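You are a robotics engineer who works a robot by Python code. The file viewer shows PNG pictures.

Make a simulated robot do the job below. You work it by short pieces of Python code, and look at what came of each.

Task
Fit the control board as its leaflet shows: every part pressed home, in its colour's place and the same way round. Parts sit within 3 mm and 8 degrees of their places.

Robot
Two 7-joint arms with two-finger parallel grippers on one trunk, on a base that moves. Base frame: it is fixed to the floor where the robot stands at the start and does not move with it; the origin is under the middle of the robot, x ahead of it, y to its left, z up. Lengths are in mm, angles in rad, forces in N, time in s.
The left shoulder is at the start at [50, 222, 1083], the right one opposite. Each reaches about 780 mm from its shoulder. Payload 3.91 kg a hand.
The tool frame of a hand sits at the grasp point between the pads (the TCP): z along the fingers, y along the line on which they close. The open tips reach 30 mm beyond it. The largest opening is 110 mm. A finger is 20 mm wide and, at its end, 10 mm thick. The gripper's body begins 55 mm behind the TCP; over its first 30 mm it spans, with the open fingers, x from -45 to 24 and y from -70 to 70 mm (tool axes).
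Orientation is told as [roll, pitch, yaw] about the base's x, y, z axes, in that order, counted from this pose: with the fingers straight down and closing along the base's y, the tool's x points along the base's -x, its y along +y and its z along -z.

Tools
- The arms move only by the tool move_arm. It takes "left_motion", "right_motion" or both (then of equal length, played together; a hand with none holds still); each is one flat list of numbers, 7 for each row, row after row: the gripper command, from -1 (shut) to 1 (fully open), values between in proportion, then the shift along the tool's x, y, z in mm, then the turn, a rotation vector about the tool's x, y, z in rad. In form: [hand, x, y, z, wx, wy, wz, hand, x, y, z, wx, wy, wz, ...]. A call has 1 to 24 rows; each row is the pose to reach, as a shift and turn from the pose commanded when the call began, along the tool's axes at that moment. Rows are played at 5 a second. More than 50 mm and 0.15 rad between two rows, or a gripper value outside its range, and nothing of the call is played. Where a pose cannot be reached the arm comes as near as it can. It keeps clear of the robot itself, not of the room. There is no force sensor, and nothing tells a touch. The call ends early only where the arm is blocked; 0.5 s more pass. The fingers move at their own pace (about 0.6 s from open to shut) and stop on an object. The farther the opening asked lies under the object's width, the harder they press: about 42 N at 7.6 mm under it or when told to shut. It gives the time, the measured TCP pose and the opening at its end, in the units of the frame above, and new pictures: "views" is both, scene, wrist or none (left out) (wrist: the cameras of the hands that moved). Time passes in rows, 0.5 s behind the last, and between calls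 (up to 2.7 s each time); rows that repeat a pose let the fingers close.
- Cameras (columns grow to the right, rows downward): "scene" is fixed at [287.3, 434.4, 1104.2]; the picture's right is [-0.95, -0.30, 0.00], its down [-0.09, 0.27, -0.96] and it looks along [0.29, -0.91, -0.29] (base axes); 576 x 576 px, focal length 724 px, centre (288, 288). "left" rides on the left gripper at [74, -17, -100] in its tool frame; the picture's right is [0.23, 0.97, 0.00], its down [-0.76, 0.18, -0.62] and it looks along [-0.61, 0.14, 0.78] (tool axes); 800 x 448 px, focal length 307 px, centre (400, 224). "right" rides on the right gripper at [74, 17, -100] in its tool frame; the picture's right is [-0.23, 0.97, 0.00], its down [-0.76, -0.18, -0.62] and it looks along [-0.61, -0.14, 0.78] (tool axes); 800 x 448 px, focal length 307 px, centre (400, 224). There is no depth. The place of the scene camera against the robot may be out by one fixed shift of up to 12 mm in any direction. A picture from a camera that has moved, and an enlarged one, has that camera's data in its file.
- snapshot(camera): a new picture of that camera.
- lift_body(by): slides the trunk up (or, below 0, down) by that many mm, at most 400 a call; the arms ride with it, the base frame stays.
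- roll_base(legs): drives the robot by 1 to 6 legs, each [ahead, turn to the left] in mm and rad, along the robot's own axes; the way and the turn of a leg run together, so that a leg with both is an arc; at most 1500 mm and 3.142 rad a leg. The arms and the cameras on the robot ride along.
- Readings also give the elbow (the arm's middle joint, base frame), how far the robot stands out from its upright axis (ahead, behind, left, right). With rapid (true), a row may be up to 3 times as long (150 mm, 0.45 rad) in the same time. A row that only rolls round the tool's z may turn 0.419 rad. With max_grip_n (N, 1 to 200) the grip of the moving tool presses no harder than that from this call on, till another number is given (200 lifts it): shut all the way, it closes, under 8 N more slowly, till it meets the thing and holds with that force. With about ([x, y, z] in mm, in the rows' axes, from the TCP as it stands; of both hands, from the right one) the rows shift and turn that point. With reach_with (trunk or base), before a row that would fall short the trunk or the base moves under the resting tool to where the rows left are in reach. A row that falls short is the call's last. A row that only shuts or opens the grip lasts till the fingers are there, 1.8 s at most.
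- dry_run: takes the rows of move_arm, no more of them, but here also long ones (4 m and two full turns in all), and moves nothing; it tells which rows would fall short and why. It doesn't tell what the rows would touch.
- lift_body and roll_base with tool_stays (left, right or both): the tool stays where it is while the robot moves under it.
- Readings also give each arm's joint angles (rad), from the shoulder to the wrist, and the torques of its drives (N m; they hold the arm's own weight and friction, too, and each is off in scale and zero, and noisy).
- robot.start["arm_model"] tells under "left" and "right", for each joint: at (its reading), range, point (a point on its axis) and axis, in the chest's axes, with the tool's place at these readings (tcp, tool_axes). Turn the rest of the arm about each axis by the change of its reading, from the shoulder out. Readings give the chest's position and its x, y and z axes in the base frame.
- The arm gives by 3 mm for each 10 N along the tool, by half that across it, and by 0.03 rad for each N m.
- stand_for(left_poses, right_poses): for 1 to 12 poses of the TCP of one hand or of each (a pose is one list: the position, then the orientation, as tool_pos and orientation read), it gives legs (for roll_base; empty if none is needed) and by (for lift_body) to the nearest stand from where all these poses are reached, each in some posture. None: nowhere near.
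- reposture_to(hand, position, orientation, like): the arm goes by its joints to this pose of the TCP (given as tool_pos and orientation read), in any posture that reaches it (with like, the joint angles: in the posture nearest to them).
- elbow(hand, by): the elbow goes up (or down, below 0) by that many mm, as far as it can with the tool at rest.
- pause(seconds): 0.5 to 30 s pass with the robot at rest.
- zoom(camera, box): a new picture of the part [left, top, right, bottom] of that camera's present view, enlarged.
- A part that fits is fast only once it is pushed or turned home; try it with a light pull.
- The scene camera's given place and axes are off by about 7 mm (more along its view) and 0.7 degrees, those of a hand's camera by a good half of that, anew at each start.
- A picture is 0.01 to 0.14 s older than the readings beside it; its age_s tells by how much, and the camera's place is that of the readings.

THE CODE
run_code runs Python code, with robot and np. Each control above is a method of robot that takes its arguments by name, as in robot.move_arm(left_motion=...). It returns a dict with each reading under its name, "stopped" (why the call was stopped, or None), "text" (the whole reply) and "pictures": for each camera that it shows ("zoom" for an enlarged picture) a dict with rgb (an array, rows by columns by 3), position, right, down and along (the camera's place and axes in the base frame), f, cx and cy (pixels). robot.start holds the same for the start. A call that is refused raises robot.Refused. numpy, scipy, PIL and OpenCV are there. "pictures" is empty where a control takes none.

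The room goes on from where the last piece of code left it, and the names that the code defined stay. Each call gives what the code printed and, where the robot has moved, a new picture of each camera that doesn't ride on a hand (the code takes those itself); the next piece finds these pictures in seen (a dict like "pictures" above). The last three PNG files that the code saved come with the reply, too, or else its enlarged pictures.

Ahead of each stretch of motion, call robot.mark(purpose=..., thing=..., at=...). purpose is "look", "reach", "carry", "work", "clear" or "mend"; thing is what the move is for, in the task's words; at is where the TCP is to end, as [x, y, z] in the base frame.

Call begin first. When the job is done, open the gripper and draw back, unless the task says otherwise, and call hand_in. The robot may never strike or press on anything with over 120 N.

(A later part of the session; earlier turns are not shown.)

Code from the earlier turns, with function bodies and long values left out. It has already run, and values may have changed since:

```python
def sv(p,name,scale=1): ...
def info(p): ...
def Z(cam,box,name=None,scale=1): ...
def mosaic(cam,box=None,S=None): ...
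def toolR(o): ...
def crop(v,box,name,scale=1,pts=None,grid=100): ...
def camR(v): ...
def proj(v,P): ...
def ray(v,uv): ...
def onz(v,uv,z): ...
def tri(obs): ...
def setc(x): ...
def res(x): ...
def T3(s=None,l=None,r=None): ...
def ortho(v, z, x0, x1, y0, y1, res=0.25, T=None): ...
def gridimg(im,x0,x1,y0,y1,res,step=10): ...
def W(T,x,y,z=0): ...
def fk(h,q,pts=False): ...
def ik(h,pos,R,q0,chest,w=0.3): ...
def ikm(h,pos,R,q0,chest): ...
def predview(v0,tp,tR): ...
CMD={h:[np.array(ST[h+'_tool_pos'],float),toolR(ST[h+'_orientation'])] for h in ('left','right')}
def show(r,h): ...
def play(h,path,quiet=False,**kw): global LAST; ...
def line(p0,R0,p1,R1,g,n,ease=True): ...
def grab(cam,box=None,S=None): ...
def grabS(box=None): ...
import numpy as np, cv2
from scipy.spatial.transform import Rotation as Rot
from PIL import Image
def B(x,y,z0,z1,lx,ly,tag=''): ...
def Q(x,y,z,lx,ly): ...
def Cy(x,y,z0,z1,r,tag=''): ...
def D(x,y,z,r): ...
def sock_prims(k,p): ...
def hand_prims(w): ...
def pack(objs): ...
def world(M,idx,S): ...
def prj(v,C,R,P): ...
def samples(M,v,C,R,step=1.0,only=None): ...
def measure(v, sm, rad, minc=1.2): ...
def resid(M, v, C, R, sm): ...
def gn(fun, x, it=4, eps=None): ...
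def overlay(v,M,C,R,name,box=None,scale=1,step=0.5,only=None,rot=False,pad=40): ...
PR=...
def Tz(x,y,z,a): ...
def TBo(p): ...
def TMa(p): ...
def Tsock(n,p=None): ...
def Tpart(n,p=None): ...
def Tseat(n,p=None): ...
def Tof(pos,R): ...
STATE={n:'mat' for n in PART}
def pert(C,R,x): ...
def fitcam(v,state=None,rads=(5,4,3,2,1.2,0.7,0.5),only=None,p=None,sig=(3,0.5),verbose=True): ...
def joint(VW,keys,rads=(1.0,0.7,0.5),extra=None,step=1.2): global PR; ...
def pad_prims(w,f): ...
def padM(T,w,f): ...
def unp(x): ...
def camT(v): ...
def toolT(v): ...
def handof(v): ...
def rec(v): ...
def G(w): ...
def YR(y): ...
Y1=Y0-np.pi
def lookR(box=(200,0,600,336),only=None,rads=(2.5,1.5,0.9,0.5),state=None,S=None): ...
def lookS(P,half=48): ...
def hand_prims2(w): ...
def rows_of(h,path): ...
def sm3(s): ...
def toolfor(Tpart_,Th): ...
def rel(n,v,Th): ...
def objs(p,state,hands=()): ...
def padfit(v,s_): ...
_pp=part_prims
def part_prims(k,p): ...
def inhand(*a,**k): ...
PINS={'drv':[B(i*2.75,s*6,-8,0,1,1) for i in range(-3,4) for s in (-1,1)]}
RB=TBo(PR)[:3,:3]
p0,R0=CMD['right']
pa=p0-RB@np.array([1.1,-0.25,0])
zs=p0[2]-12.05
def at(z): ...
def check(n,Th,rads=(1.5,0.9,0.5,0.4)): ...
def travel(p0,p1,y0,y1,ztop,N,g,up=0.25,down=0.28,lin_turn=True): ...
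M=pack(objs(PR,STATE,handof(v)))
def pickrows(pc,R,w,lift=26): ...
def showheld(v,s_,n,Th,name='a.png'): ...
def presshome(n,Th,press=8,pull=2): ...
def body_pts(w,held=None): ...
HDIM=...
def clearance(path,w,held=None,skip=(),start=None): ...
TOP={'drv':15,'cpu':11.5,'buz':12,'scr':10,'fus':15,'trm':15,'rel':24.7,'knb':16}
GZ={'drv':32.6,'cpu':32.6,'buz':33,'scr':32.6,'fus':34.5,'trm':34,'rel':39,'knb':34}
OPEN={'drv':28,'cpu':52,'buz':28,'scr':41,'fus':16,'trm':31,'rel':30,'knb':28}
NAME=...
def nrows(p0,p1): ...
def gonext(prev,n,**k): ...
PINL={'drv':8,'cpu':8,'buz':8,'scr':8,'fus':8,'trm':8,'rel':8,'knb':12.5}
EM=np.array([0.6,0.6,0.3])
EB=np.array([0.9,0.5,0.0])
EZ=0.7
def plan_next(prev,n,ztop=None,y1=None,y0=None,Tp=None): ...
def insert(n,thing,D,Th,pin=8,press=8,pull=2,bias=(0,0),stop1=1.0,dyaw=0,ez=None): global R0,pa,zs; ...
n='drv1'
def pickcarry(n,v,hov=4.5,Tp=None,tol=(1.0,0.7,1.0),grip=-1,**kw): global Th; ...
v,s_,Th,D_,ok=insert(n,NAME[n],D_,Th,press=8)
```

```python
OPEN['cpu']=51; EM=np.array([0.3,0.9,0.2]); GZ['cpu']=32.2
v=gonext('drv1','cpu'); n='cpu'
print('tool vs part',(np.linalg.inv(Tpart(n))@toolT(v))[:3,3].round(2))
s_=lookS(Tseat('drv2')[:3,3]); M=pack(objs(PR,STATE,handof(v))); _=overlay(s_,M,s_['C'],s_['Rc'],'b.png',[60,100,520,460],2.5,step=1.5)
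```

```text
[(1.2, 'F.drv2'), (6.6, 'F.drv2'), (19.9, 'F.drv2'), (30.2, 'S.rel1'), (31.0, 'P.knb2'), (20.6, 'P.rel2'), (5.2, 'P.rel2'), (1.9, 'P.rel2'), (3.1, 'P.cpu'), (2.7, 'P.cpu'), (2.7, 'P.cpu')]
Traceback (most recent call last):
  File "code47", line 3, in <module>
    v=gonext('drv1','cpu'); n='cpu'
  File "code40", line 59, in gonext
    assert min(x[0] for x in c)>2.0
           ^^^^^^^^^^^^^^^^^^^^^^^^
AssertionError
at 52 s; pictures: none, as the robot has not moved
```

```python
def plan_next(prev,n,ztop=None,y1=None,y0=None,Tp=None,h=None):
    y1=Y1 if y1 is None else y1; y0=Y1 if y0 is None else y0; Tp=Tpart(n) if Tp is None else Tp
    p0,R0=CMD['right']; k=prev[:3]; g0=G(OPEN[k]); g1=G(OPEN[n[:3]])
    rise=max(TOP[k]-(GZ[k]-30)+3,12)
    pe=Tp[:3,3]+[0,0,GZ[n[:3]]]-EM; ph=pe.copy(); h=h or max(TOP[n[:3]]-(GZ[n[:3]]-30)+5,16); ph[2]+=h
    a=p0+[0,0,rise]; ztop=ztop or max(a[2]+10,850)
    N=max(nrows(a,ph),int(np.ceil(abs(y1-y0)/0.149))); R1=YR(y1)
    last=(0.45*h,0.12*h,0) if h<22 else (0.58*h,0.25*h,0.06*h,0)
    return [(p0,R0,g0),(p0+[0,0,rise*0.35],R0,g0),(a,R0,g0)]+[(p,R,g0 if i<1 else g1) for i,(p,R,g) in enumerate(travel(a,ph,y0,y1,ztop,N,g1,down=0.32))]+[(pe+[0,0,z],R1,g1) for z in last]
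def gonext(prev,n,**k):
    STATE[prev]='seat'; path=plan_next(prev,n,**k)
    c=clearance(path[2:4],OPEN[prev[:3]],skip=('S.'+prev,'F.'+prev),start=path[1][:2])+clearance(path[4:],OPEN[n[:3]],start=path[3][:2]); print(c)
    assert min(x[0] for x in c)>2.0
    robot.mark(purpose='reach',thing=NAME[n],at=path[-1][0].tolist())
    r=play('right',path); v=lookR()
    M=pack(objs(PR,STATE,handof(v))); _=overlay(v,M,v['C'],v['Rc'],'a.png',[200,200,1400,1100],0.8,step=1.5)
    print('tool vs part',(np.linalg.inv(Tpart(n))@toolT(v))[:3,3].round(2))
    return v
v=gonext('drv1','cpu',h=27); n='cpu'
s_=lookS(Tseat('drv2')[:3,3]); M=pack(objs(PR,STATE,handof(v))); _=overlay(s_,M,s_['C'],s_['Rc'],'b.png',[60,100,520,460],2.5,step=1.5)
```

```text
[(9.6, 'F.drv2'), (15.8, 'F.drv2'), (14.2, 'F.drv1'), (19.5, 'F.drv1'), (31.0, 'P.knb2'), (20.9, 'P.rel2'), (11.5, 'P.rel2'), (5.5, 'P.rel2'), (3.4, 'P.rel2'), (2.9, 'P.cpu'), (2.7, 'P.cpu'), (2.7, 'P.cpu')]
t 55.8 stop None pos [ 633.7 -197.9  804.8] err [ 0.3 -0.1 -1.1] rot err [-0.003  0.001 -0.002] w 51.2
   q [ 1.47  0.56 -1.68  1.25 -1.6   1.38  0.75] tq [14.22, 0.75, 6.44, 0.46, -0.11, -0.07, -0.01] chest [94.0, 0.2, 1078.8]
cam fit [ 0.11  0.4   0.69 -0.28 -0.03 -0.03] n 1065 med 0.054
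true [ 633.94 -197.14  805.83] true-cmd [ 0.58  0.71 -0.05] [-0.0001  0.0015 -0.002 ] true-read [0.24 0.76 1.03]
tool vs part [ 0.29 -0.18 31.95]
at 56 s; pictures: scene, a.png, b.png
```

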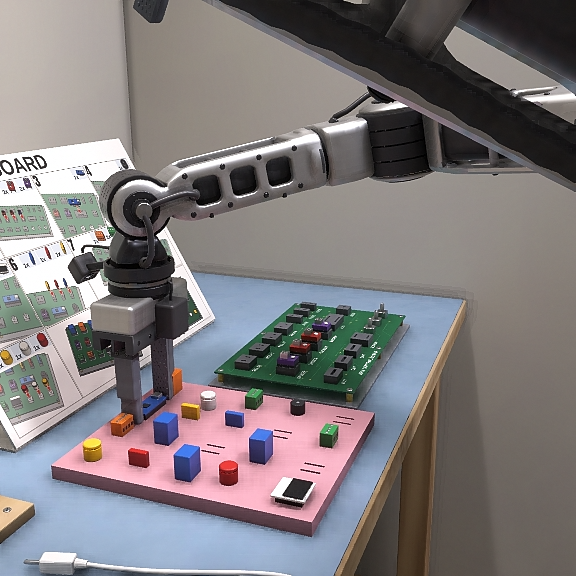

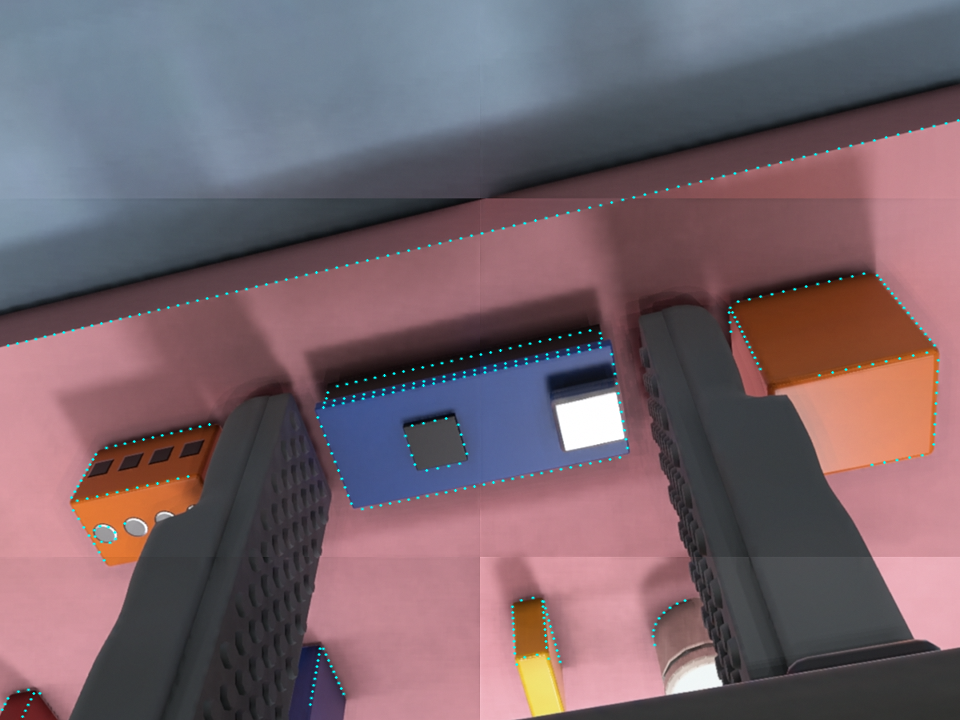

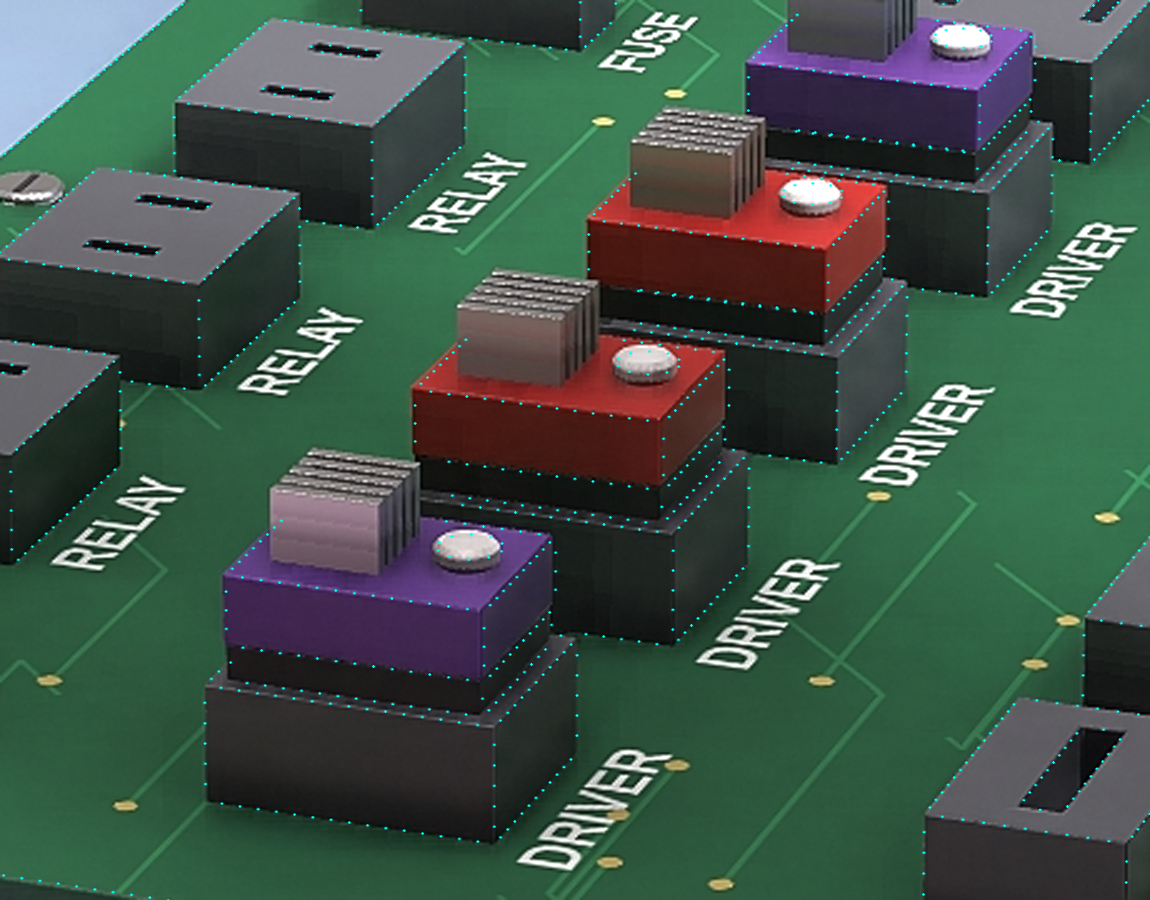

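```python
def pickcarry(n,v,hov=4.5,Tp=None,tol=(1.0,0.7,1.0),grip=-1,lift=25,hend=2.5,**kw):
    global Th
    k=n[:3]; Tp=Tpart(n) if Tp is None else Tp; p0,R=CMD['right']; w=OPEN[k]
    Tt=toolT(v); d=Tp[:3,3]+[0,0,GZ[k]]-Tt[:3,3]; o0=[]; pc=p0.copy()
    if np.any(np.abs(d)>np.array(tol)):
        pc=p0+d; o0+=[(pc,R,G(w-3.2))]; Tt=Tof(Tt[:3,3]+d,Tt[:3,:3]); print('corrected',d.round(2))
    Th=np.linalg.inv(Tof(Tt[:3,3],R))@Tp; Th[1,3]=0.25
    p1=toolfor(Tseat(n)@Tz(0,0,PINL[k]+hov,0),Th)[:3,3]-EB
    ztop=max(818+GZ[k]+HDIM[k][2],p1[2]+14)
    if any(isinstance(STATE[m],str) and STATE[m]=='seat' for m in ('rel1','rel2','rel3','rel4')): ztop+=6
    old=STATE[n]; STATE[n]='hand'
    o=o0+[(pc,R,grip),(pc+[0,0,3],R,grip),(pc+[0,0,11+(lift-25)*0.2],R,grip),(pc+[0,0,lift],R,grip)]
    a=o[-1][0]
    tr=travel(a,p1+[0,0,hend],Y1,Y1,max(ztop,p1[2]+hend+10),nrows(a,p1)+1,grip,up=0.3,down=0.32)+([(p1+[0,0,hend*0.3],YR(Y1),grip)] if hend>6 else [])+[(p1,YR(Y1),grip)]
    c=clearance(tr,2*HDIM[k][1],held=(n,Th),start=(a,R)); print(c)
    if min(x[0] for x in c if x[1]!='S.'+n)<5 or min(x[0] for x in c)<3: STATE[n]=old; raise RuntimeError('tight')
    robot.mark(purpose='carry',thing=NAME[n],at=p1.tolist())
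    r=play('right',o+tr,**kw)
    v,s_,Th,D=check(n,Th,rads=(2.0,1.2,0.8,0.5,0.4)); print('tips',(D@np.array([0,0,-HDIM[k][2],1])).round(2))
    return v,s_,Th,D
HDIM['cpu']=(9.4,22,8); EB=np.array([0.7,0.5,0.2])
v,s_,Th,D_=pickcarry(n,v,lift=36,hend=9)
```

```text
[(14.6, 'P.rel2'), (12.8, 'P.rel2'), (16.0, 'P.rel2'), (19.1, 'P.rel2'), (24.6, 'P.rel2'), (28.4, 'S.rel1'), (28.4, 'F.drv2'), (18.4, 'F.drv3'), (13.5, 'F.drv4'), (10.7, 'F.drv4'), (9.1, 'F.drv4'), (14.8, 'F.drv4'), (13.3, 'S.cpu'), (7.0, 'S.cpu'), (4.3, 'S.cpu')]
t 60.3 stop None pos [ 509.3 -498.8  833.2] err [-0.1 -0.7 -0.9] rot err [-0.003  0.001 -0.002] w 42.8
   q [ 1.47  1.36 -1.65  1.46 -1.57  1.4   0.17] tq [8.08, 2.01, 6.78, 0.43, -0.08, -0.09, -0.03] chest [93.5, 0.1, 1086.1]
cam fit [ 0.68  0.75 -0.17 -0.33 -0.06 -0.09] n 2301 med 0.062
true [ 510.07 -497.68  834.2 ] true-cmd [0.66 0.38 0.14] [ 0.0004  0.0018 -0.0013] true-read [0.77 1.12 1.  ]
in hand [ 0.31  0.49 -0.28  0.27 -3.98  0.01] sd [0.04 0.03 0.03 0.19 0.31 0.14] n [536, 216] med 0.078
part vs seat (board axes): xyz [ 0.22  0.38 12.16] rot deg [ 0.17 -2.18 -0.05]
Th [ 3.000e-02 -2.400e-01  3.224e+01]
tips [0.53 0.41 4.16 1.  ]
at 60 s; pictures: scene, a.png
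```

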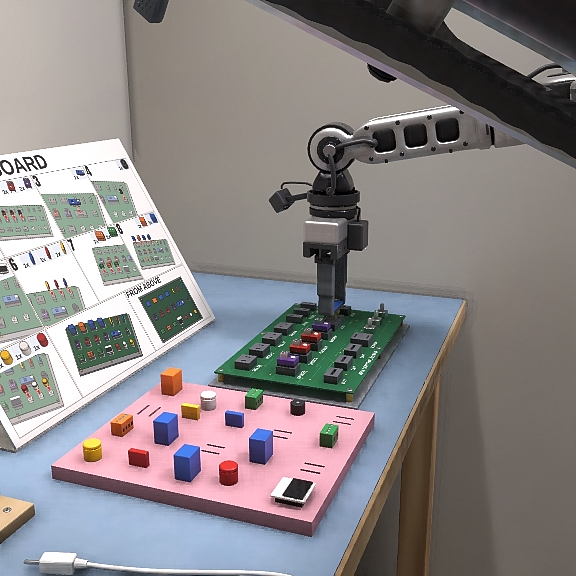

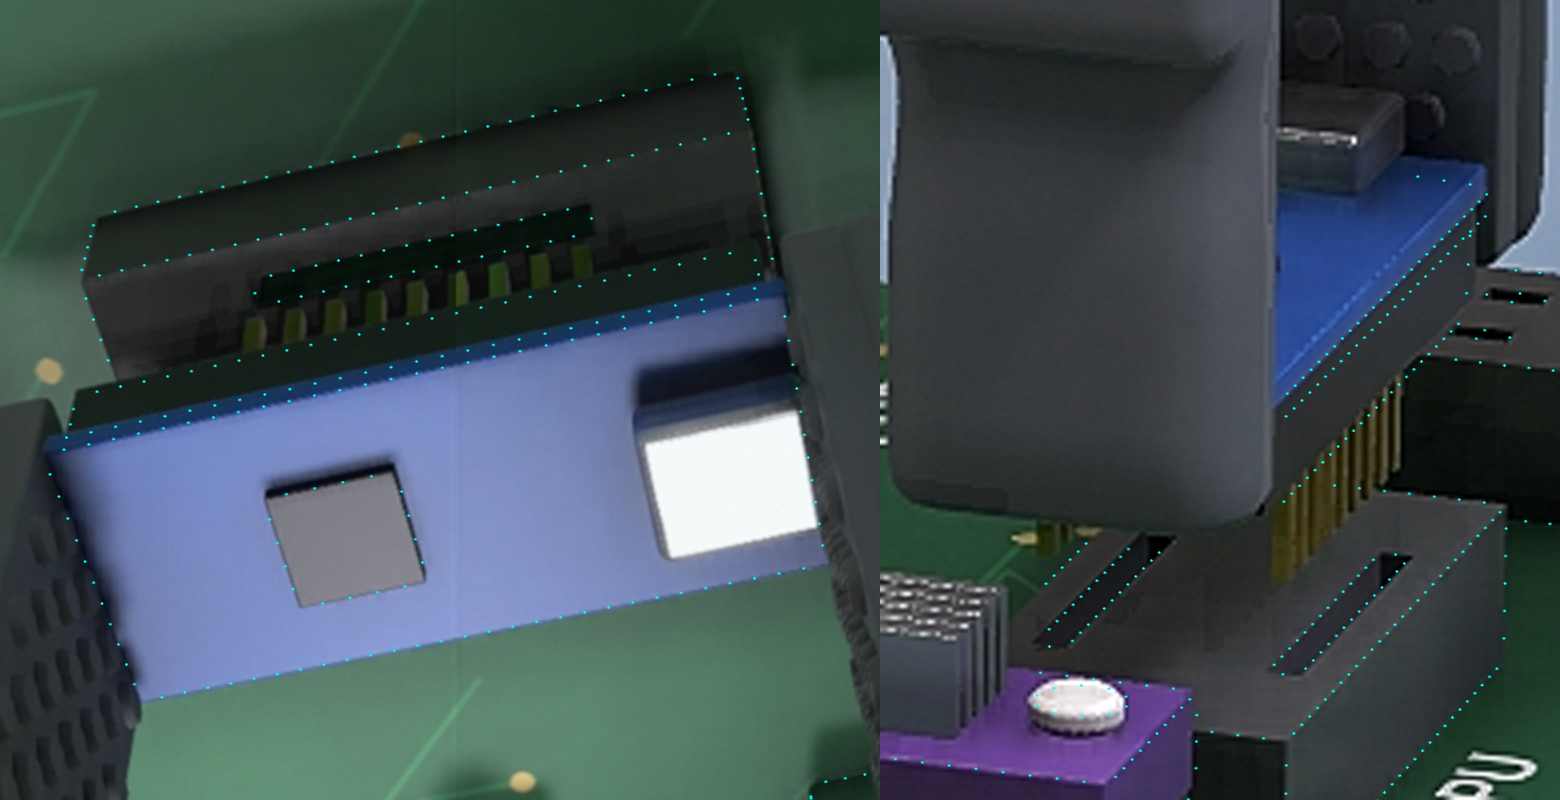

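```python
PINS['cpu']=[B(s*7,i*2.56,-8,0,1,1) for i in range(-4,5) for s in (-1,1)]
def detail(v,s_,n,Th,hw=130,k1=3.4,k2=6):
    st={k:s for k,s in STATE.items() if k!=n}; Tp=toolT(v)@Th
    M=pack(objs(PR,st)+[('hand',toolT(v),hand_prims2(v['w'])),('Hh',Tp,_pp(n[:3],PR)+PINS.get(n[:3],[]))])
    u=proj(s_,Tp[:3,3]); overlay(s_,M,s_['C'],s_['Rc'],'a.png',[u[0]-80,u[1]-70,u[0]+80,u[1]+80],k2,step=0.8)
    u=proj(v,Tp[:3,3]); overlay(v,M,v['C'],v['Rc'],'b.png',[u[0]-hw,u[1]-150,u[0]+hw,u[1]+120],k1,step=0.8)
Th0=Tof(Th[:3,3],Rot.from_euler('x',np.pi).as_matrix())
for T0 in (Th,Th0):
    Th2=inhand(v,n,T0,s_,rads=(0.6,0.45,0.35,0.35),sig=(1,0.5,1.5,0.7,2.5,0.7)); D_=rel(n,v,Th2); print('tips',(D_@np.array([0,0,-8,1])).round(2))
detail(v,s_,n,Th2,hw=200)
```

```text
in hand [-0.08 -0.07 -0.04 -0.22  0.6  -0.08] sd [0.02 0.02 0.02 0.17 0.16 0.12] n [776, 515] med 0.085
part vs seat (board axes): xyz [ 0.14  0.31 12.12] rot deg [ 0.04 -1.83 -0.09]
tips [0.4  0.32 4.12 1.  ]
in hand [ 0.05 -0.08  0.33  0.01  0.38 -0.26] sd [0.02 0.02 0.02 0.17 0.17 0.12] n [747, 573] med 0.089
part vs seat (board axes): xyz [ 0.27  0.3  12.48] rot deg [ 0.02  0.32 -0.23]
tips [0.23 0.3  4.48 1.  ]
at 60 s; pictures: a.png, b.png
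```

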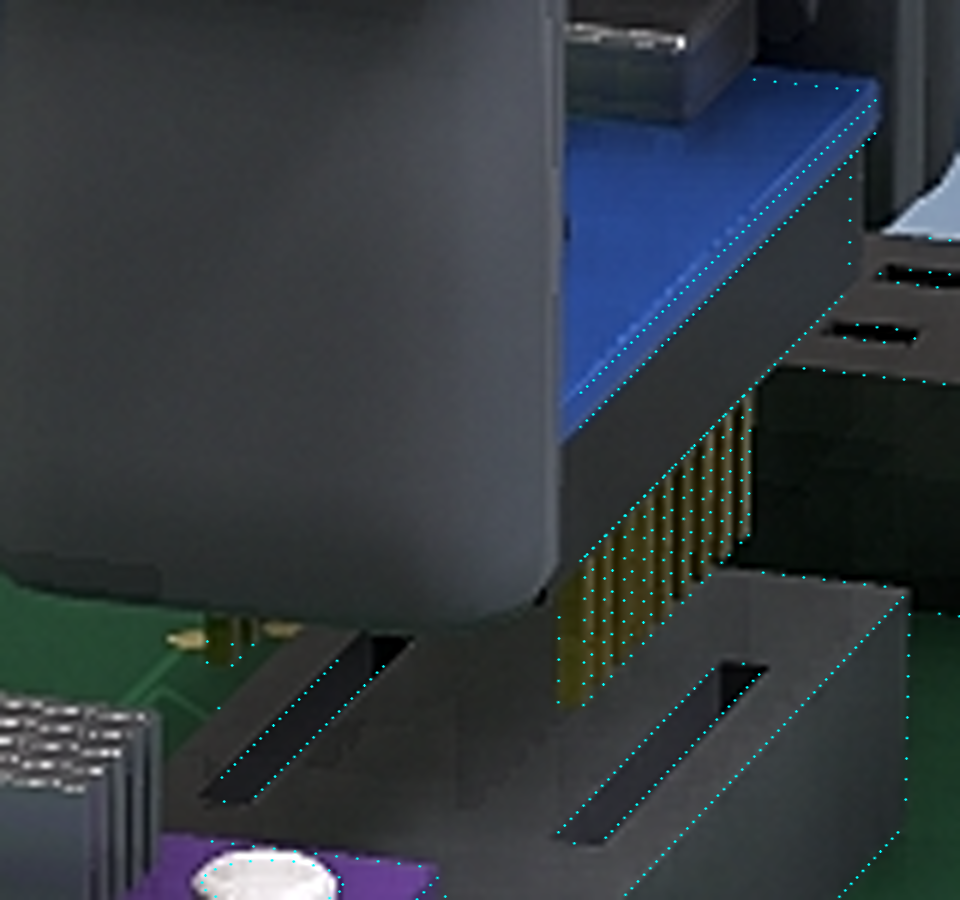

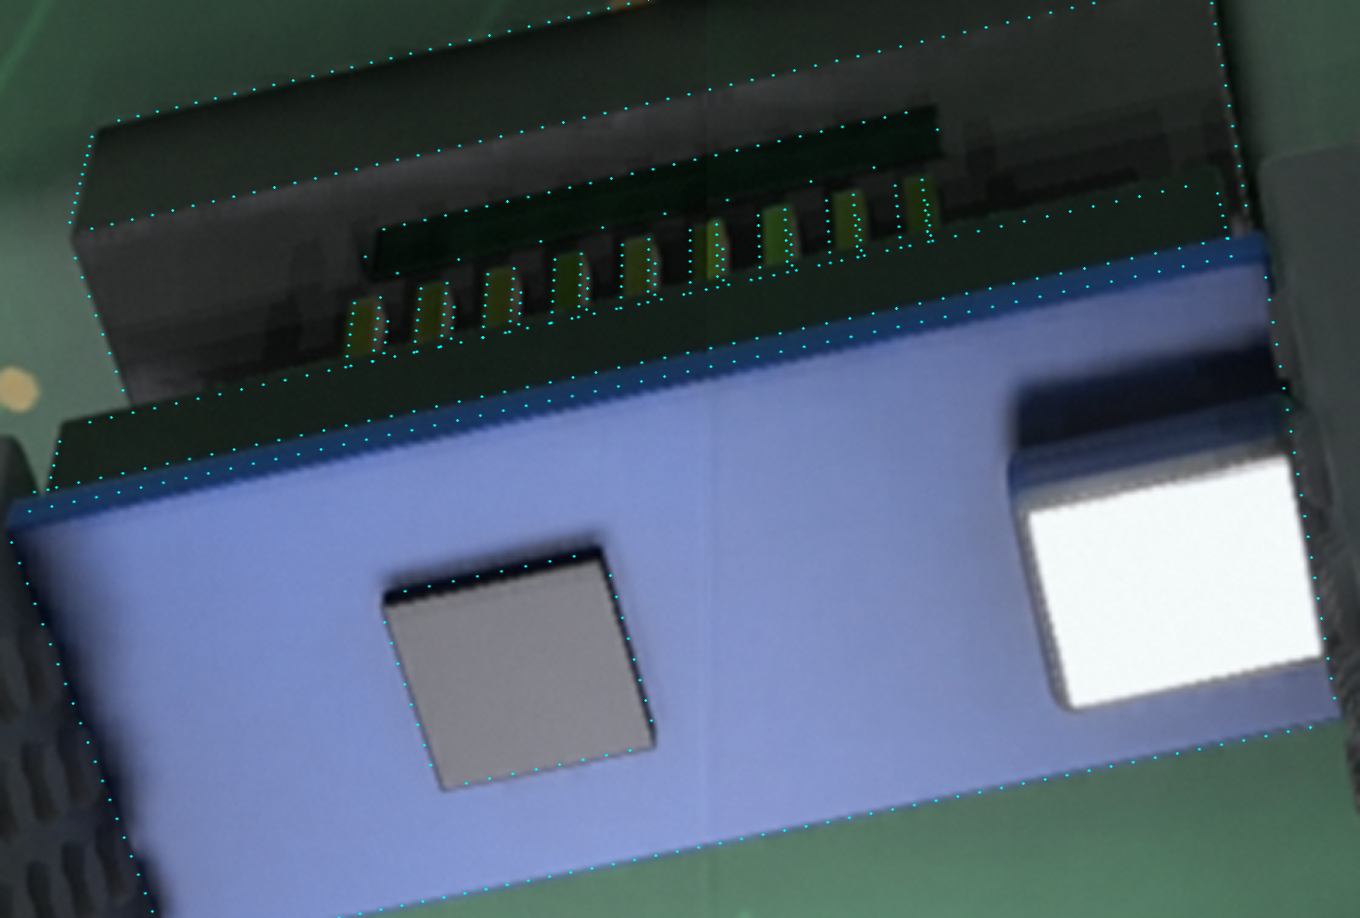

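```python
Th=Th2
v,s_,Th,D_,ok=insert(n,NAME[n],D_,Th,press=9,bias=(0,0.1)); print(ok)
```

```text
cam fit [ 0.88  1.04 -0.53 -0.09  0.17 -0.15] n 2211 med 0.064
true [ 509.63 -497.76  826.34] true-cmd [0.47 0.49 4.32] [-0.     -0.0007 -0.0027] true-read [0.63 1.14 0.14]
in hand [ 0.02 -0.08 -0.04 -0.42 -2.41  0.46] sd [0.02 0.02 0.03 0.2  0.24 0.14] n [684, 461] med 0.144
part vs seat (board axes): xyz [-0.06  0.11  4.58] rot deg [-0.23 -1.2  -0.04]
Th [ 0.1  -0.09 31.95]
t 62.9 stop None pos [ 509.7 -498.1  820.1] err [ 0.5  0.1 -2.9] rot err [-0.005  0.003 -0.003] w 42.8
   q [ 1.44  1.35 -1.65  1.46 -1.58  1.36  0.17] tq [9.62, 0.97, 8.17, 0.73, 0.33, -0.24, -0.1] chest [93.4, -1.3, 1084.6]
cam fit [ 0.64  0.28 -0.07 -0.39 -0.01 -0.04] n 1988 med 0.063
true [ 509.79 -497.57  821.44] true-cmd [ 0.64  0.68 -1.58] [-0.001   0.0034 -0.0029] true-read [0.09 0.53 1.34]
in hand [ 0.37 -0.03  0.43  0.29 -1.96  0.01] sd [0.04 0.03 0.03 0.19 0.35 0.14] n [563, 211] med 0.077
part vs seat (board axes): xyz [0.33 0.25 0.12] rot deg [-0.13 -2.09 -0.04]
Th [ 0.46 -0.06 31.51]
True
at 63 s; pictures: scene, a.png
```

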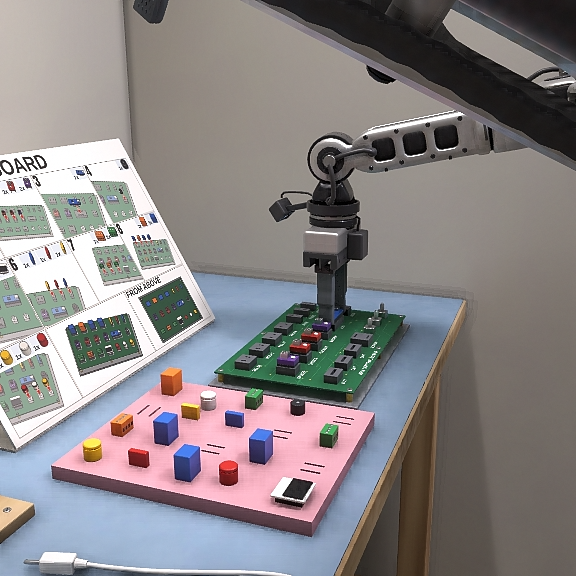

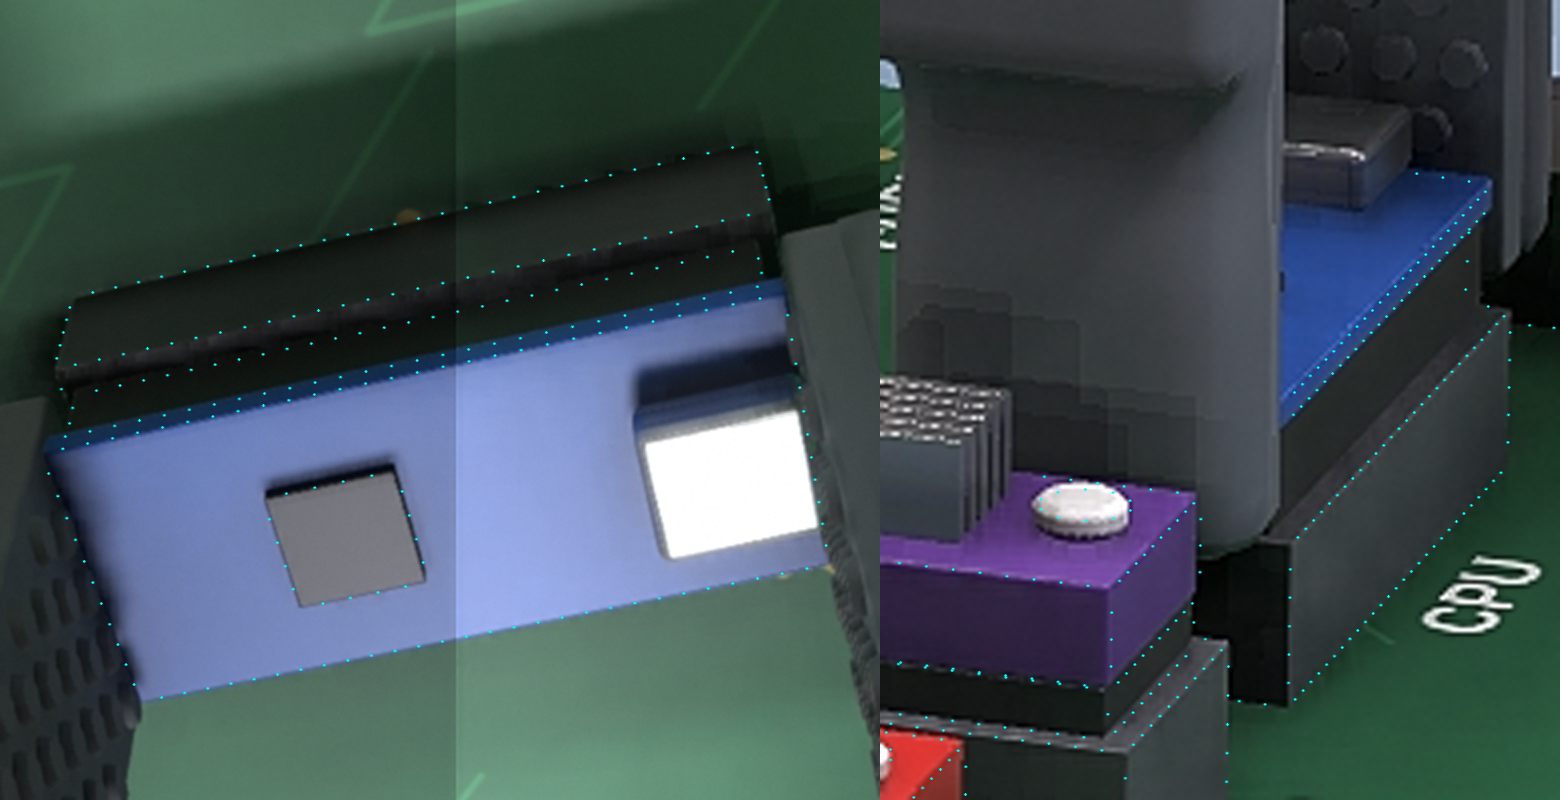

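```python
TOP['cpu']=16
v=gonext('cpu','buz'); n='buz'
```

```text
[(5.7, 'F.drv4'), (9.0, 'F.drv4'), (13.0, 'F.drv4'), (14.9, 'F.drv4'), (15.3, 'F.drv4'), (16.5, 'F.drv2'), (19.9, 'F.drv1'), (23.0, 'F.drv1'), (25.7, 'P.buz'), (13.9, 'P.buz'), (8.8, 'P.buz'), (5.3, 'P.buz'), (5.3, 'P.buz'), (5.3, 'P.buz')]
t 66.6 stop None pos [ 482.5 -238.7  807.9] err [1.3 1.2 1.2] rot err [-0.004  0.003 -0.003] w 28.0
   q [ 1.44  1.02 -1.72  2.   -1.74  1.37  1.06] tq [9.53, 0.66, 6.37, 0.97, -0.13, -0.06, -0.02] chest [93.4, 0.2, 1085.3]
cam fit [-0.08  0.55 -0.58 -0.27 -0.24 -0.06] n 1179 med 0.058
true [ 481.48 -238.13  807.88] true-cmd [0.32 1.77 1.2 ] [-0.0012  0.0057 -0.0027] true-read [-1.02  0.57 -0.02]
tool vs part [-2.0e-02  8.7e-01  3.4e+01]
at 67 s; pictures: scene, a.png
```

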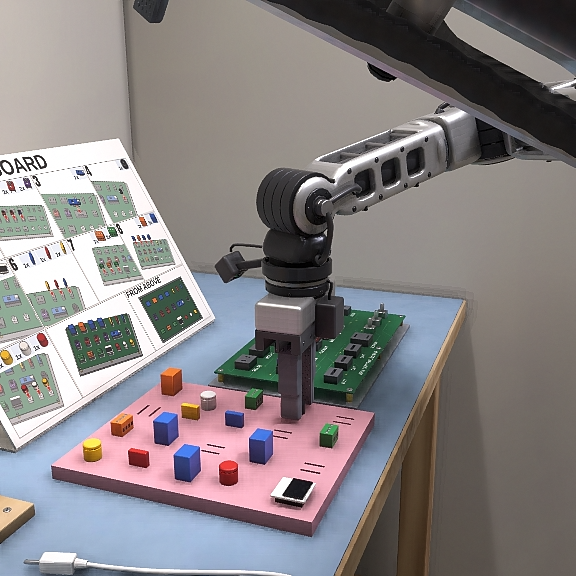

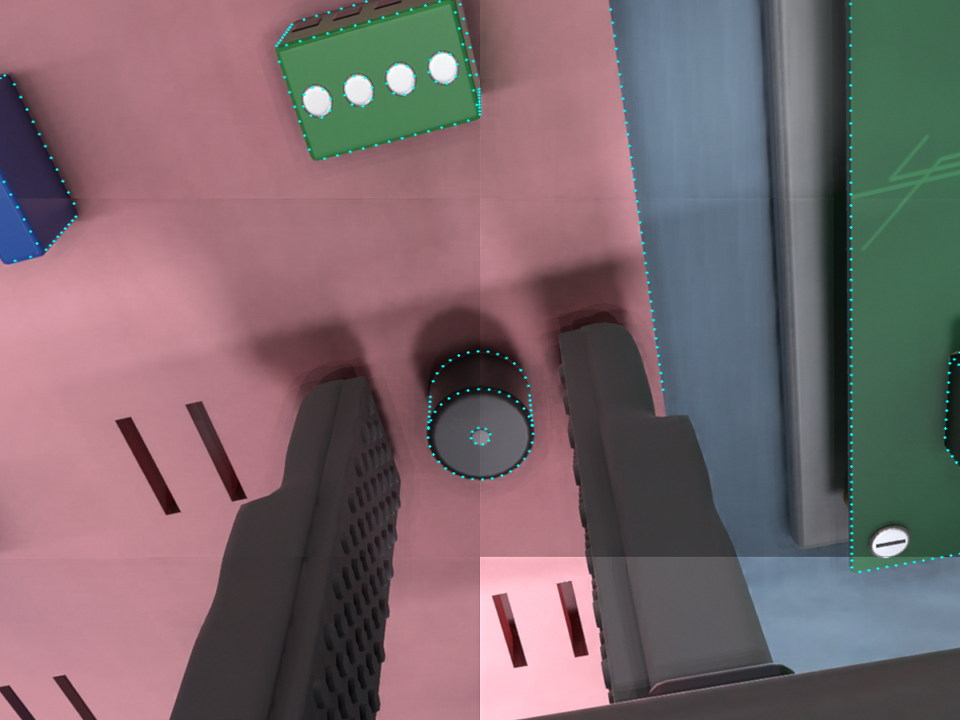

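```python
PINS['buz']=[B(0,s*3.8,-8,0,2.8,1) for s in (-1,1)]
v,s_,Th,D_=pickcarry(n,v,hend=5)
detail(v,s_,n,Th)
```

```text
corrected [-0.02 -0.87 -1.  ]
[(36.1, 'P.trm1'), (38.0, 'P.trm1'), (26.9, 'F.drv1'), (22.2, 'F.drv1'), (19.5, 'F.drv2'), (16.3, 'F.drv3'), (13.9, 'F.drv4'), (13.6, 'F.drv4'), (14.5, 'F.cpu'), (12.4, 'F.cpu'), (12.5, 'S.buz'), (9.3, 'S.buz'), (4.3, 'S.buz')]
t 70.8 stop None pos [ 509.1 -554.5  834.1] err [ 3.  -0.6 -1. ] rot err [-0.003  0.001 -0.003] w 14.4
   q [ 1.48  1.35 -1.66  1.26 -1.54  1.39 -0.03] tq [8.12, 1.88, 6.51, 0.14, -0.15, -0.1, -0.02] chest [93.4, 0.2, 1085.5]
cam fit [ 0.19  0.91 -0.06 -0.34 -0.12 -0.16] n 1891 med 0.081
true [ 508.52 -553.27  834.66] true-cmd [ 2.4   0.68 -0.45] [ 0.0005  0.0023 -0.0017] true-read [-0.58  1.23  0.56]
in hand [ 0.13  0.08  1.05 -0.01  2.55  0.  ] sd [0.07 0.06 0.16 0.53 0.64 0.66] n [182, 43] med 0.099
part vs seat (board axes): xyz [ 1.75  0.36 12.9 ] rot deg [ 0.02  1.59 -0.07]
Th [ 0.13  0.17 31.95]
tips [1.52 0.36 4.9  1.  ]
at 71 s; pictures: scene, a.png, b.png
```

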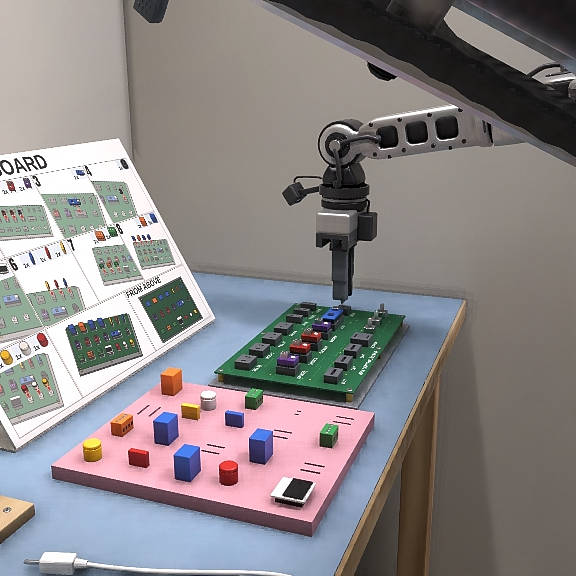

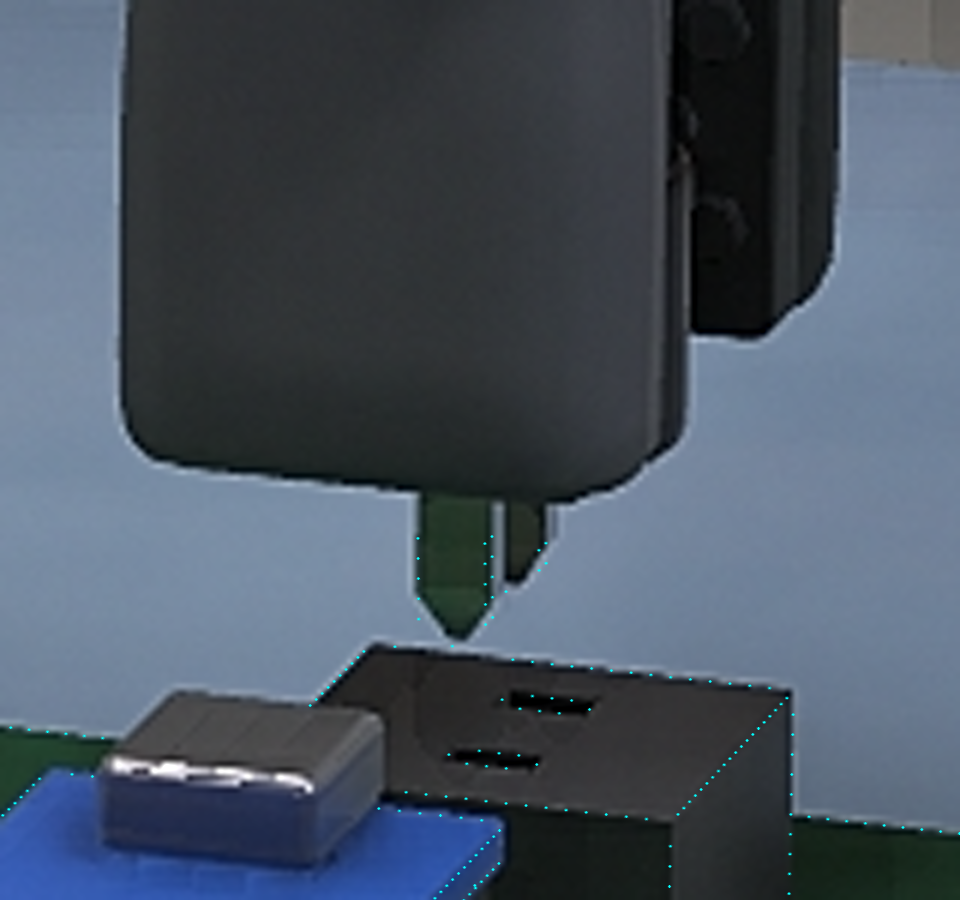

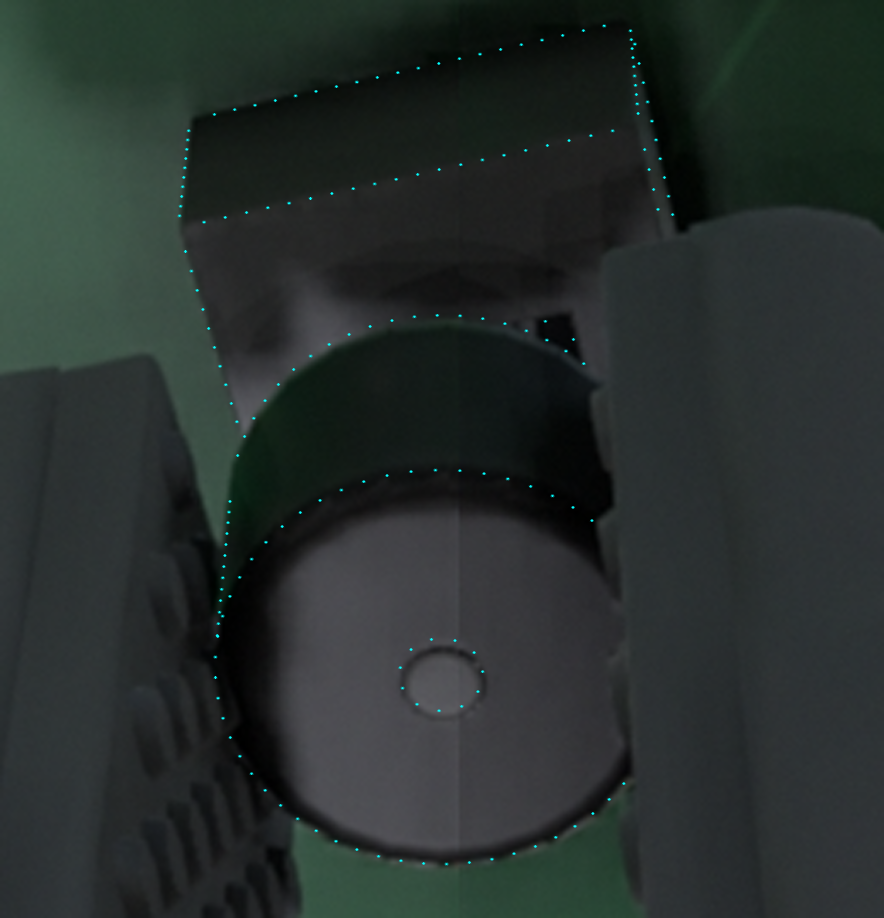

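```python
v,s_,Th,D_,ok=insert(n,NAME[n],D_,Th,press=8,bias=(0.1,0)); print(ok)
```

```text
cam fit [ 0.78  0.24 -0.24 -0.46 -0.09 -0.06] n 1714 med 0.084
true [ 506.59 -553.51  826.02] true-cmd [1.98 0.72 3.96] [-0.0008 -0.0058 -0.0017] true-read [1.29 0.29 0.02]
in hand [-0.08  0.06  0.05  0.56  1.74  0.04] sd [0.14 0.07 0.28 0.53 0.61 0.7 ] n [183, 8] med 0.065
part vs seat (board axes): xyz [0.02 0.05 4.31] rot deg [ 0.29  2.12 -0.05]
Th [ 0.06  0.11 31.9 ]
t 73.3 stop None pos [ 506.9 -554.1  821. ] err [ 2.3  0.1 -2.1] rot err [-0.005 -0.007 -0.002] w 14.4
   q [ 1.44  1.36 -1.66  1.27 -1.54  1.35 -0.03] tq [8.37, 2.56, 6.2, -0.06, 0.13, 1.2, -0.04] chest [93.9, -0.1, 1085.1]
cam fit [ 0.52  0.68 -0.36 -0.41  0.04 -0.16] n 1628 med 0.082
true [ 506.54 -553.49  822.2 ] true-cmd [ 1.93  0.74 -0.86] [-0.0013 -0.0071 -0.0007] true-read [-0.36  0.61  1.2 ]
in hand [ 0.02  0.04  0.09  0.55  0.18 -0.  ] sd [0.19 0.08 0.37 0.53 0.62 0.7 ] n [183, 0] med 0.061
part vs seat (board axes): xyz [0.03 0.08 0.59] rot deg [ 0.58  2.15 -0.  ]
Th [ 0.09  0.08 31.81]
False
at 73 s; pictures: scene, a.png
```

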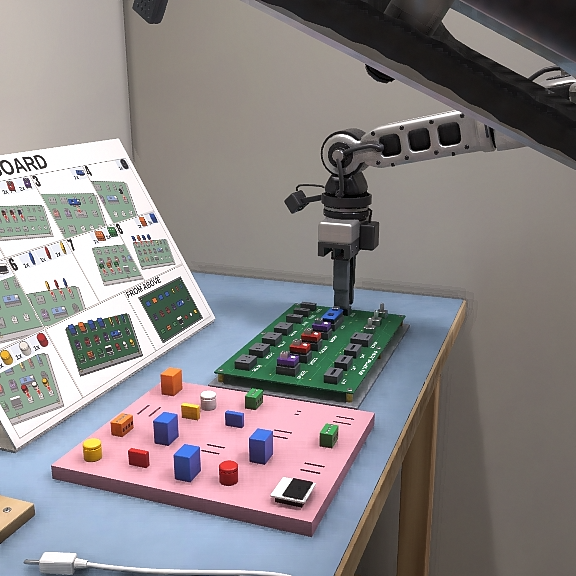

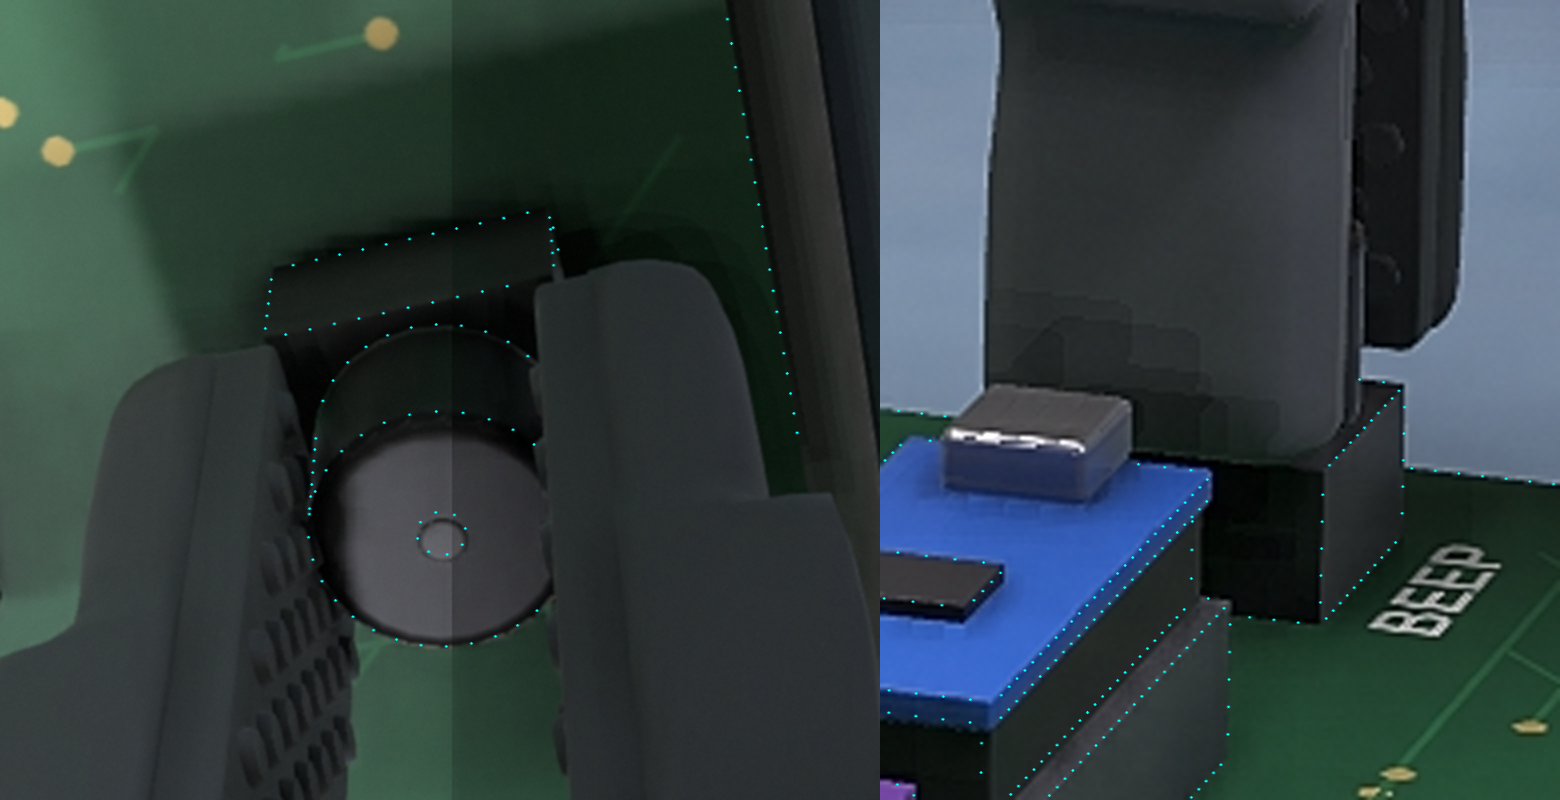

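```python
def bright(v,P,hw,hh,sc,gam=0.5,dx=0,dy=0):
    u=proj(v,P); l,t=int(u[0]-hw+dx),int(u[1]-hh+dy); im=v['rgb'][max(t,0):t+2*hh,max(l,0):l+2*hw].astype(float)/255
    im=np.clip((im**gam)*1.25,0,1); return cv2.resize((im*255).astype(np.uint8),None,fx=sc,fy=sc,interpolation=cv2.INTER_CUBIC),(l,t)
im,(l,t)=bright(s_,Tseat(n)[:3,3],30,40,12,dx=30,dy=-20)
for z,c in ((0,(0,255,255)),(PR['b_h'],(255,255,0))):
    for a in np.radians(np.arange(150,260,8)):
        q=proj(s_,W(Tseat(n),7.72*np.cos(a),7.72*np.sin(a),z)); cv2.circle(im,(int((q[0]-l)*12),int((q[1]-t)*12)),2,c,-1)
Image.fromarray(im).save('a.png')
M=pack(objs(PR,dict(STATE,buz='seat'))+[('hand',toolT(v),hand_prims2(v['w']))])
vv=dict(v); vv['rgb']=(np.clip((v['rgb']/255.)**0.5*1.25,0,1)*255).astype(np.uint8)
u=proj(v,Tseat(n)[:3,3]); _=overlay(vv,M,v['C'],v['Rc'],'b.png',[u[0]-110,u[1]-130,u[0]+110,u[1]+130],4,step=0.8)
```

```text
at 73 s; pictures: a.png, b.png
```

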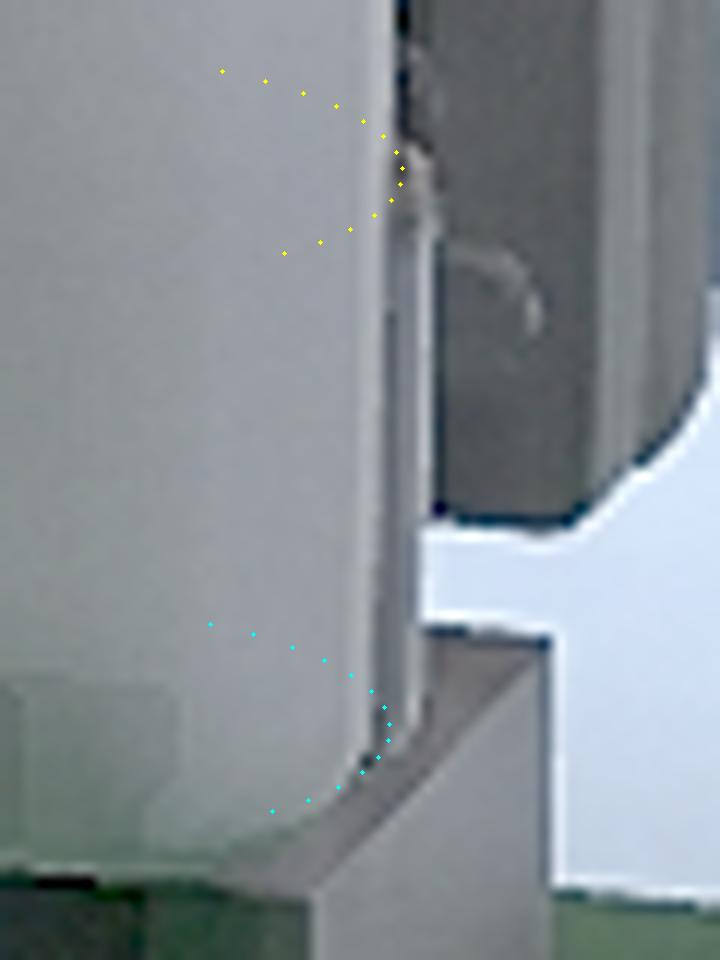

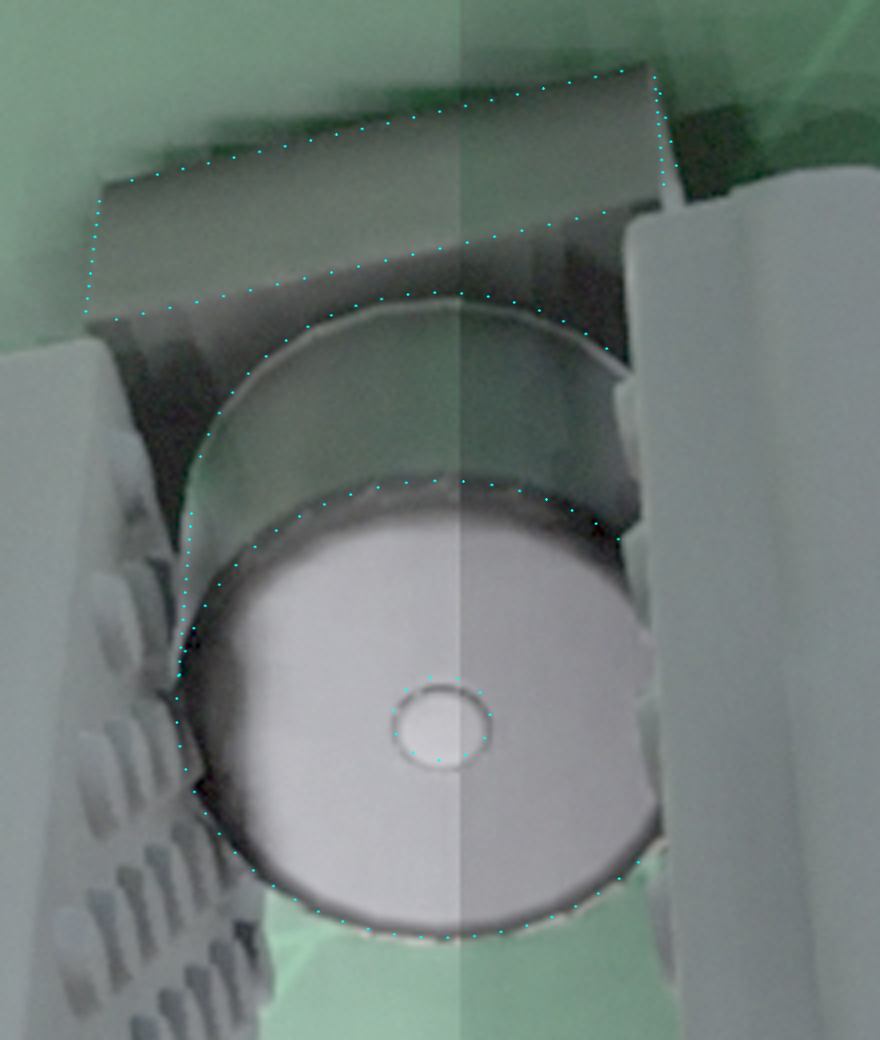

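```python
TOP['buz']=17; GZ['scr']=32.2
v=gonext('buz','scr'); n='scr'
s_=lookS(Tseat('cpu')[:3,3]); M=pack(objs(PR,STATE,handof(v))); _=overlay(s_,M,s_['C'],s_['Rc'],'b.png',[180,150,430,370],4.5,step=1.5)
```

```text
[(11.4, 'F.cpu'), (13.7, 'F.cpu'), (13.2, 'F.cpu'), (15.8, 'F.buz'), (15.8, 'F.drv4'), (16.3, 'F.drv4'), (19.9, 'F.drv3'), (24.0, 'F.drv2'), (29.5, 'F.drv1'), (30.2, 'S.trm1'), (32.0, 'S.trm1'), (29.9, 'P.rel4'), (26.2, 'P.rel4'), (28.4, 'P.rel4'), (24.4, 'P.scr'), (16.8, 'P.scr'), (12.4, 'P.scr'), (10.3, 'P.scr'), (4.9, 'P.scr'), (4.6, 'P.scr'), (4.6, 'P.scr')]
t 78.5 stop None pos [439.7 -87.1 805.9] err [0.6 0.3 0. ] rot err [-0.002 -0.002 -0.002] w 41.4
   q [ 1.43  0.58 -1.72  2.06 -1.78  1.43  1.56] tq [10.75, -0.07, 6.26, 1.39, -0.12, -0.01, -0.01] chest [94.3, -1.0, 1081.5]
cam fit [-0.27  0.3   0.38 -0.11  0.16 -0.03] n 835 med 0.045
true [438.76 -87.02 806.65] true-cmd [-0.3   0.38  0.77] [-0.001  -0.0034 -0.002 ] true-read [-0.94  0.08  0.75]
tool vs part [-0.57 -0.55 32.77]
at 79 s; pictures: scene, a.png, b.png
```

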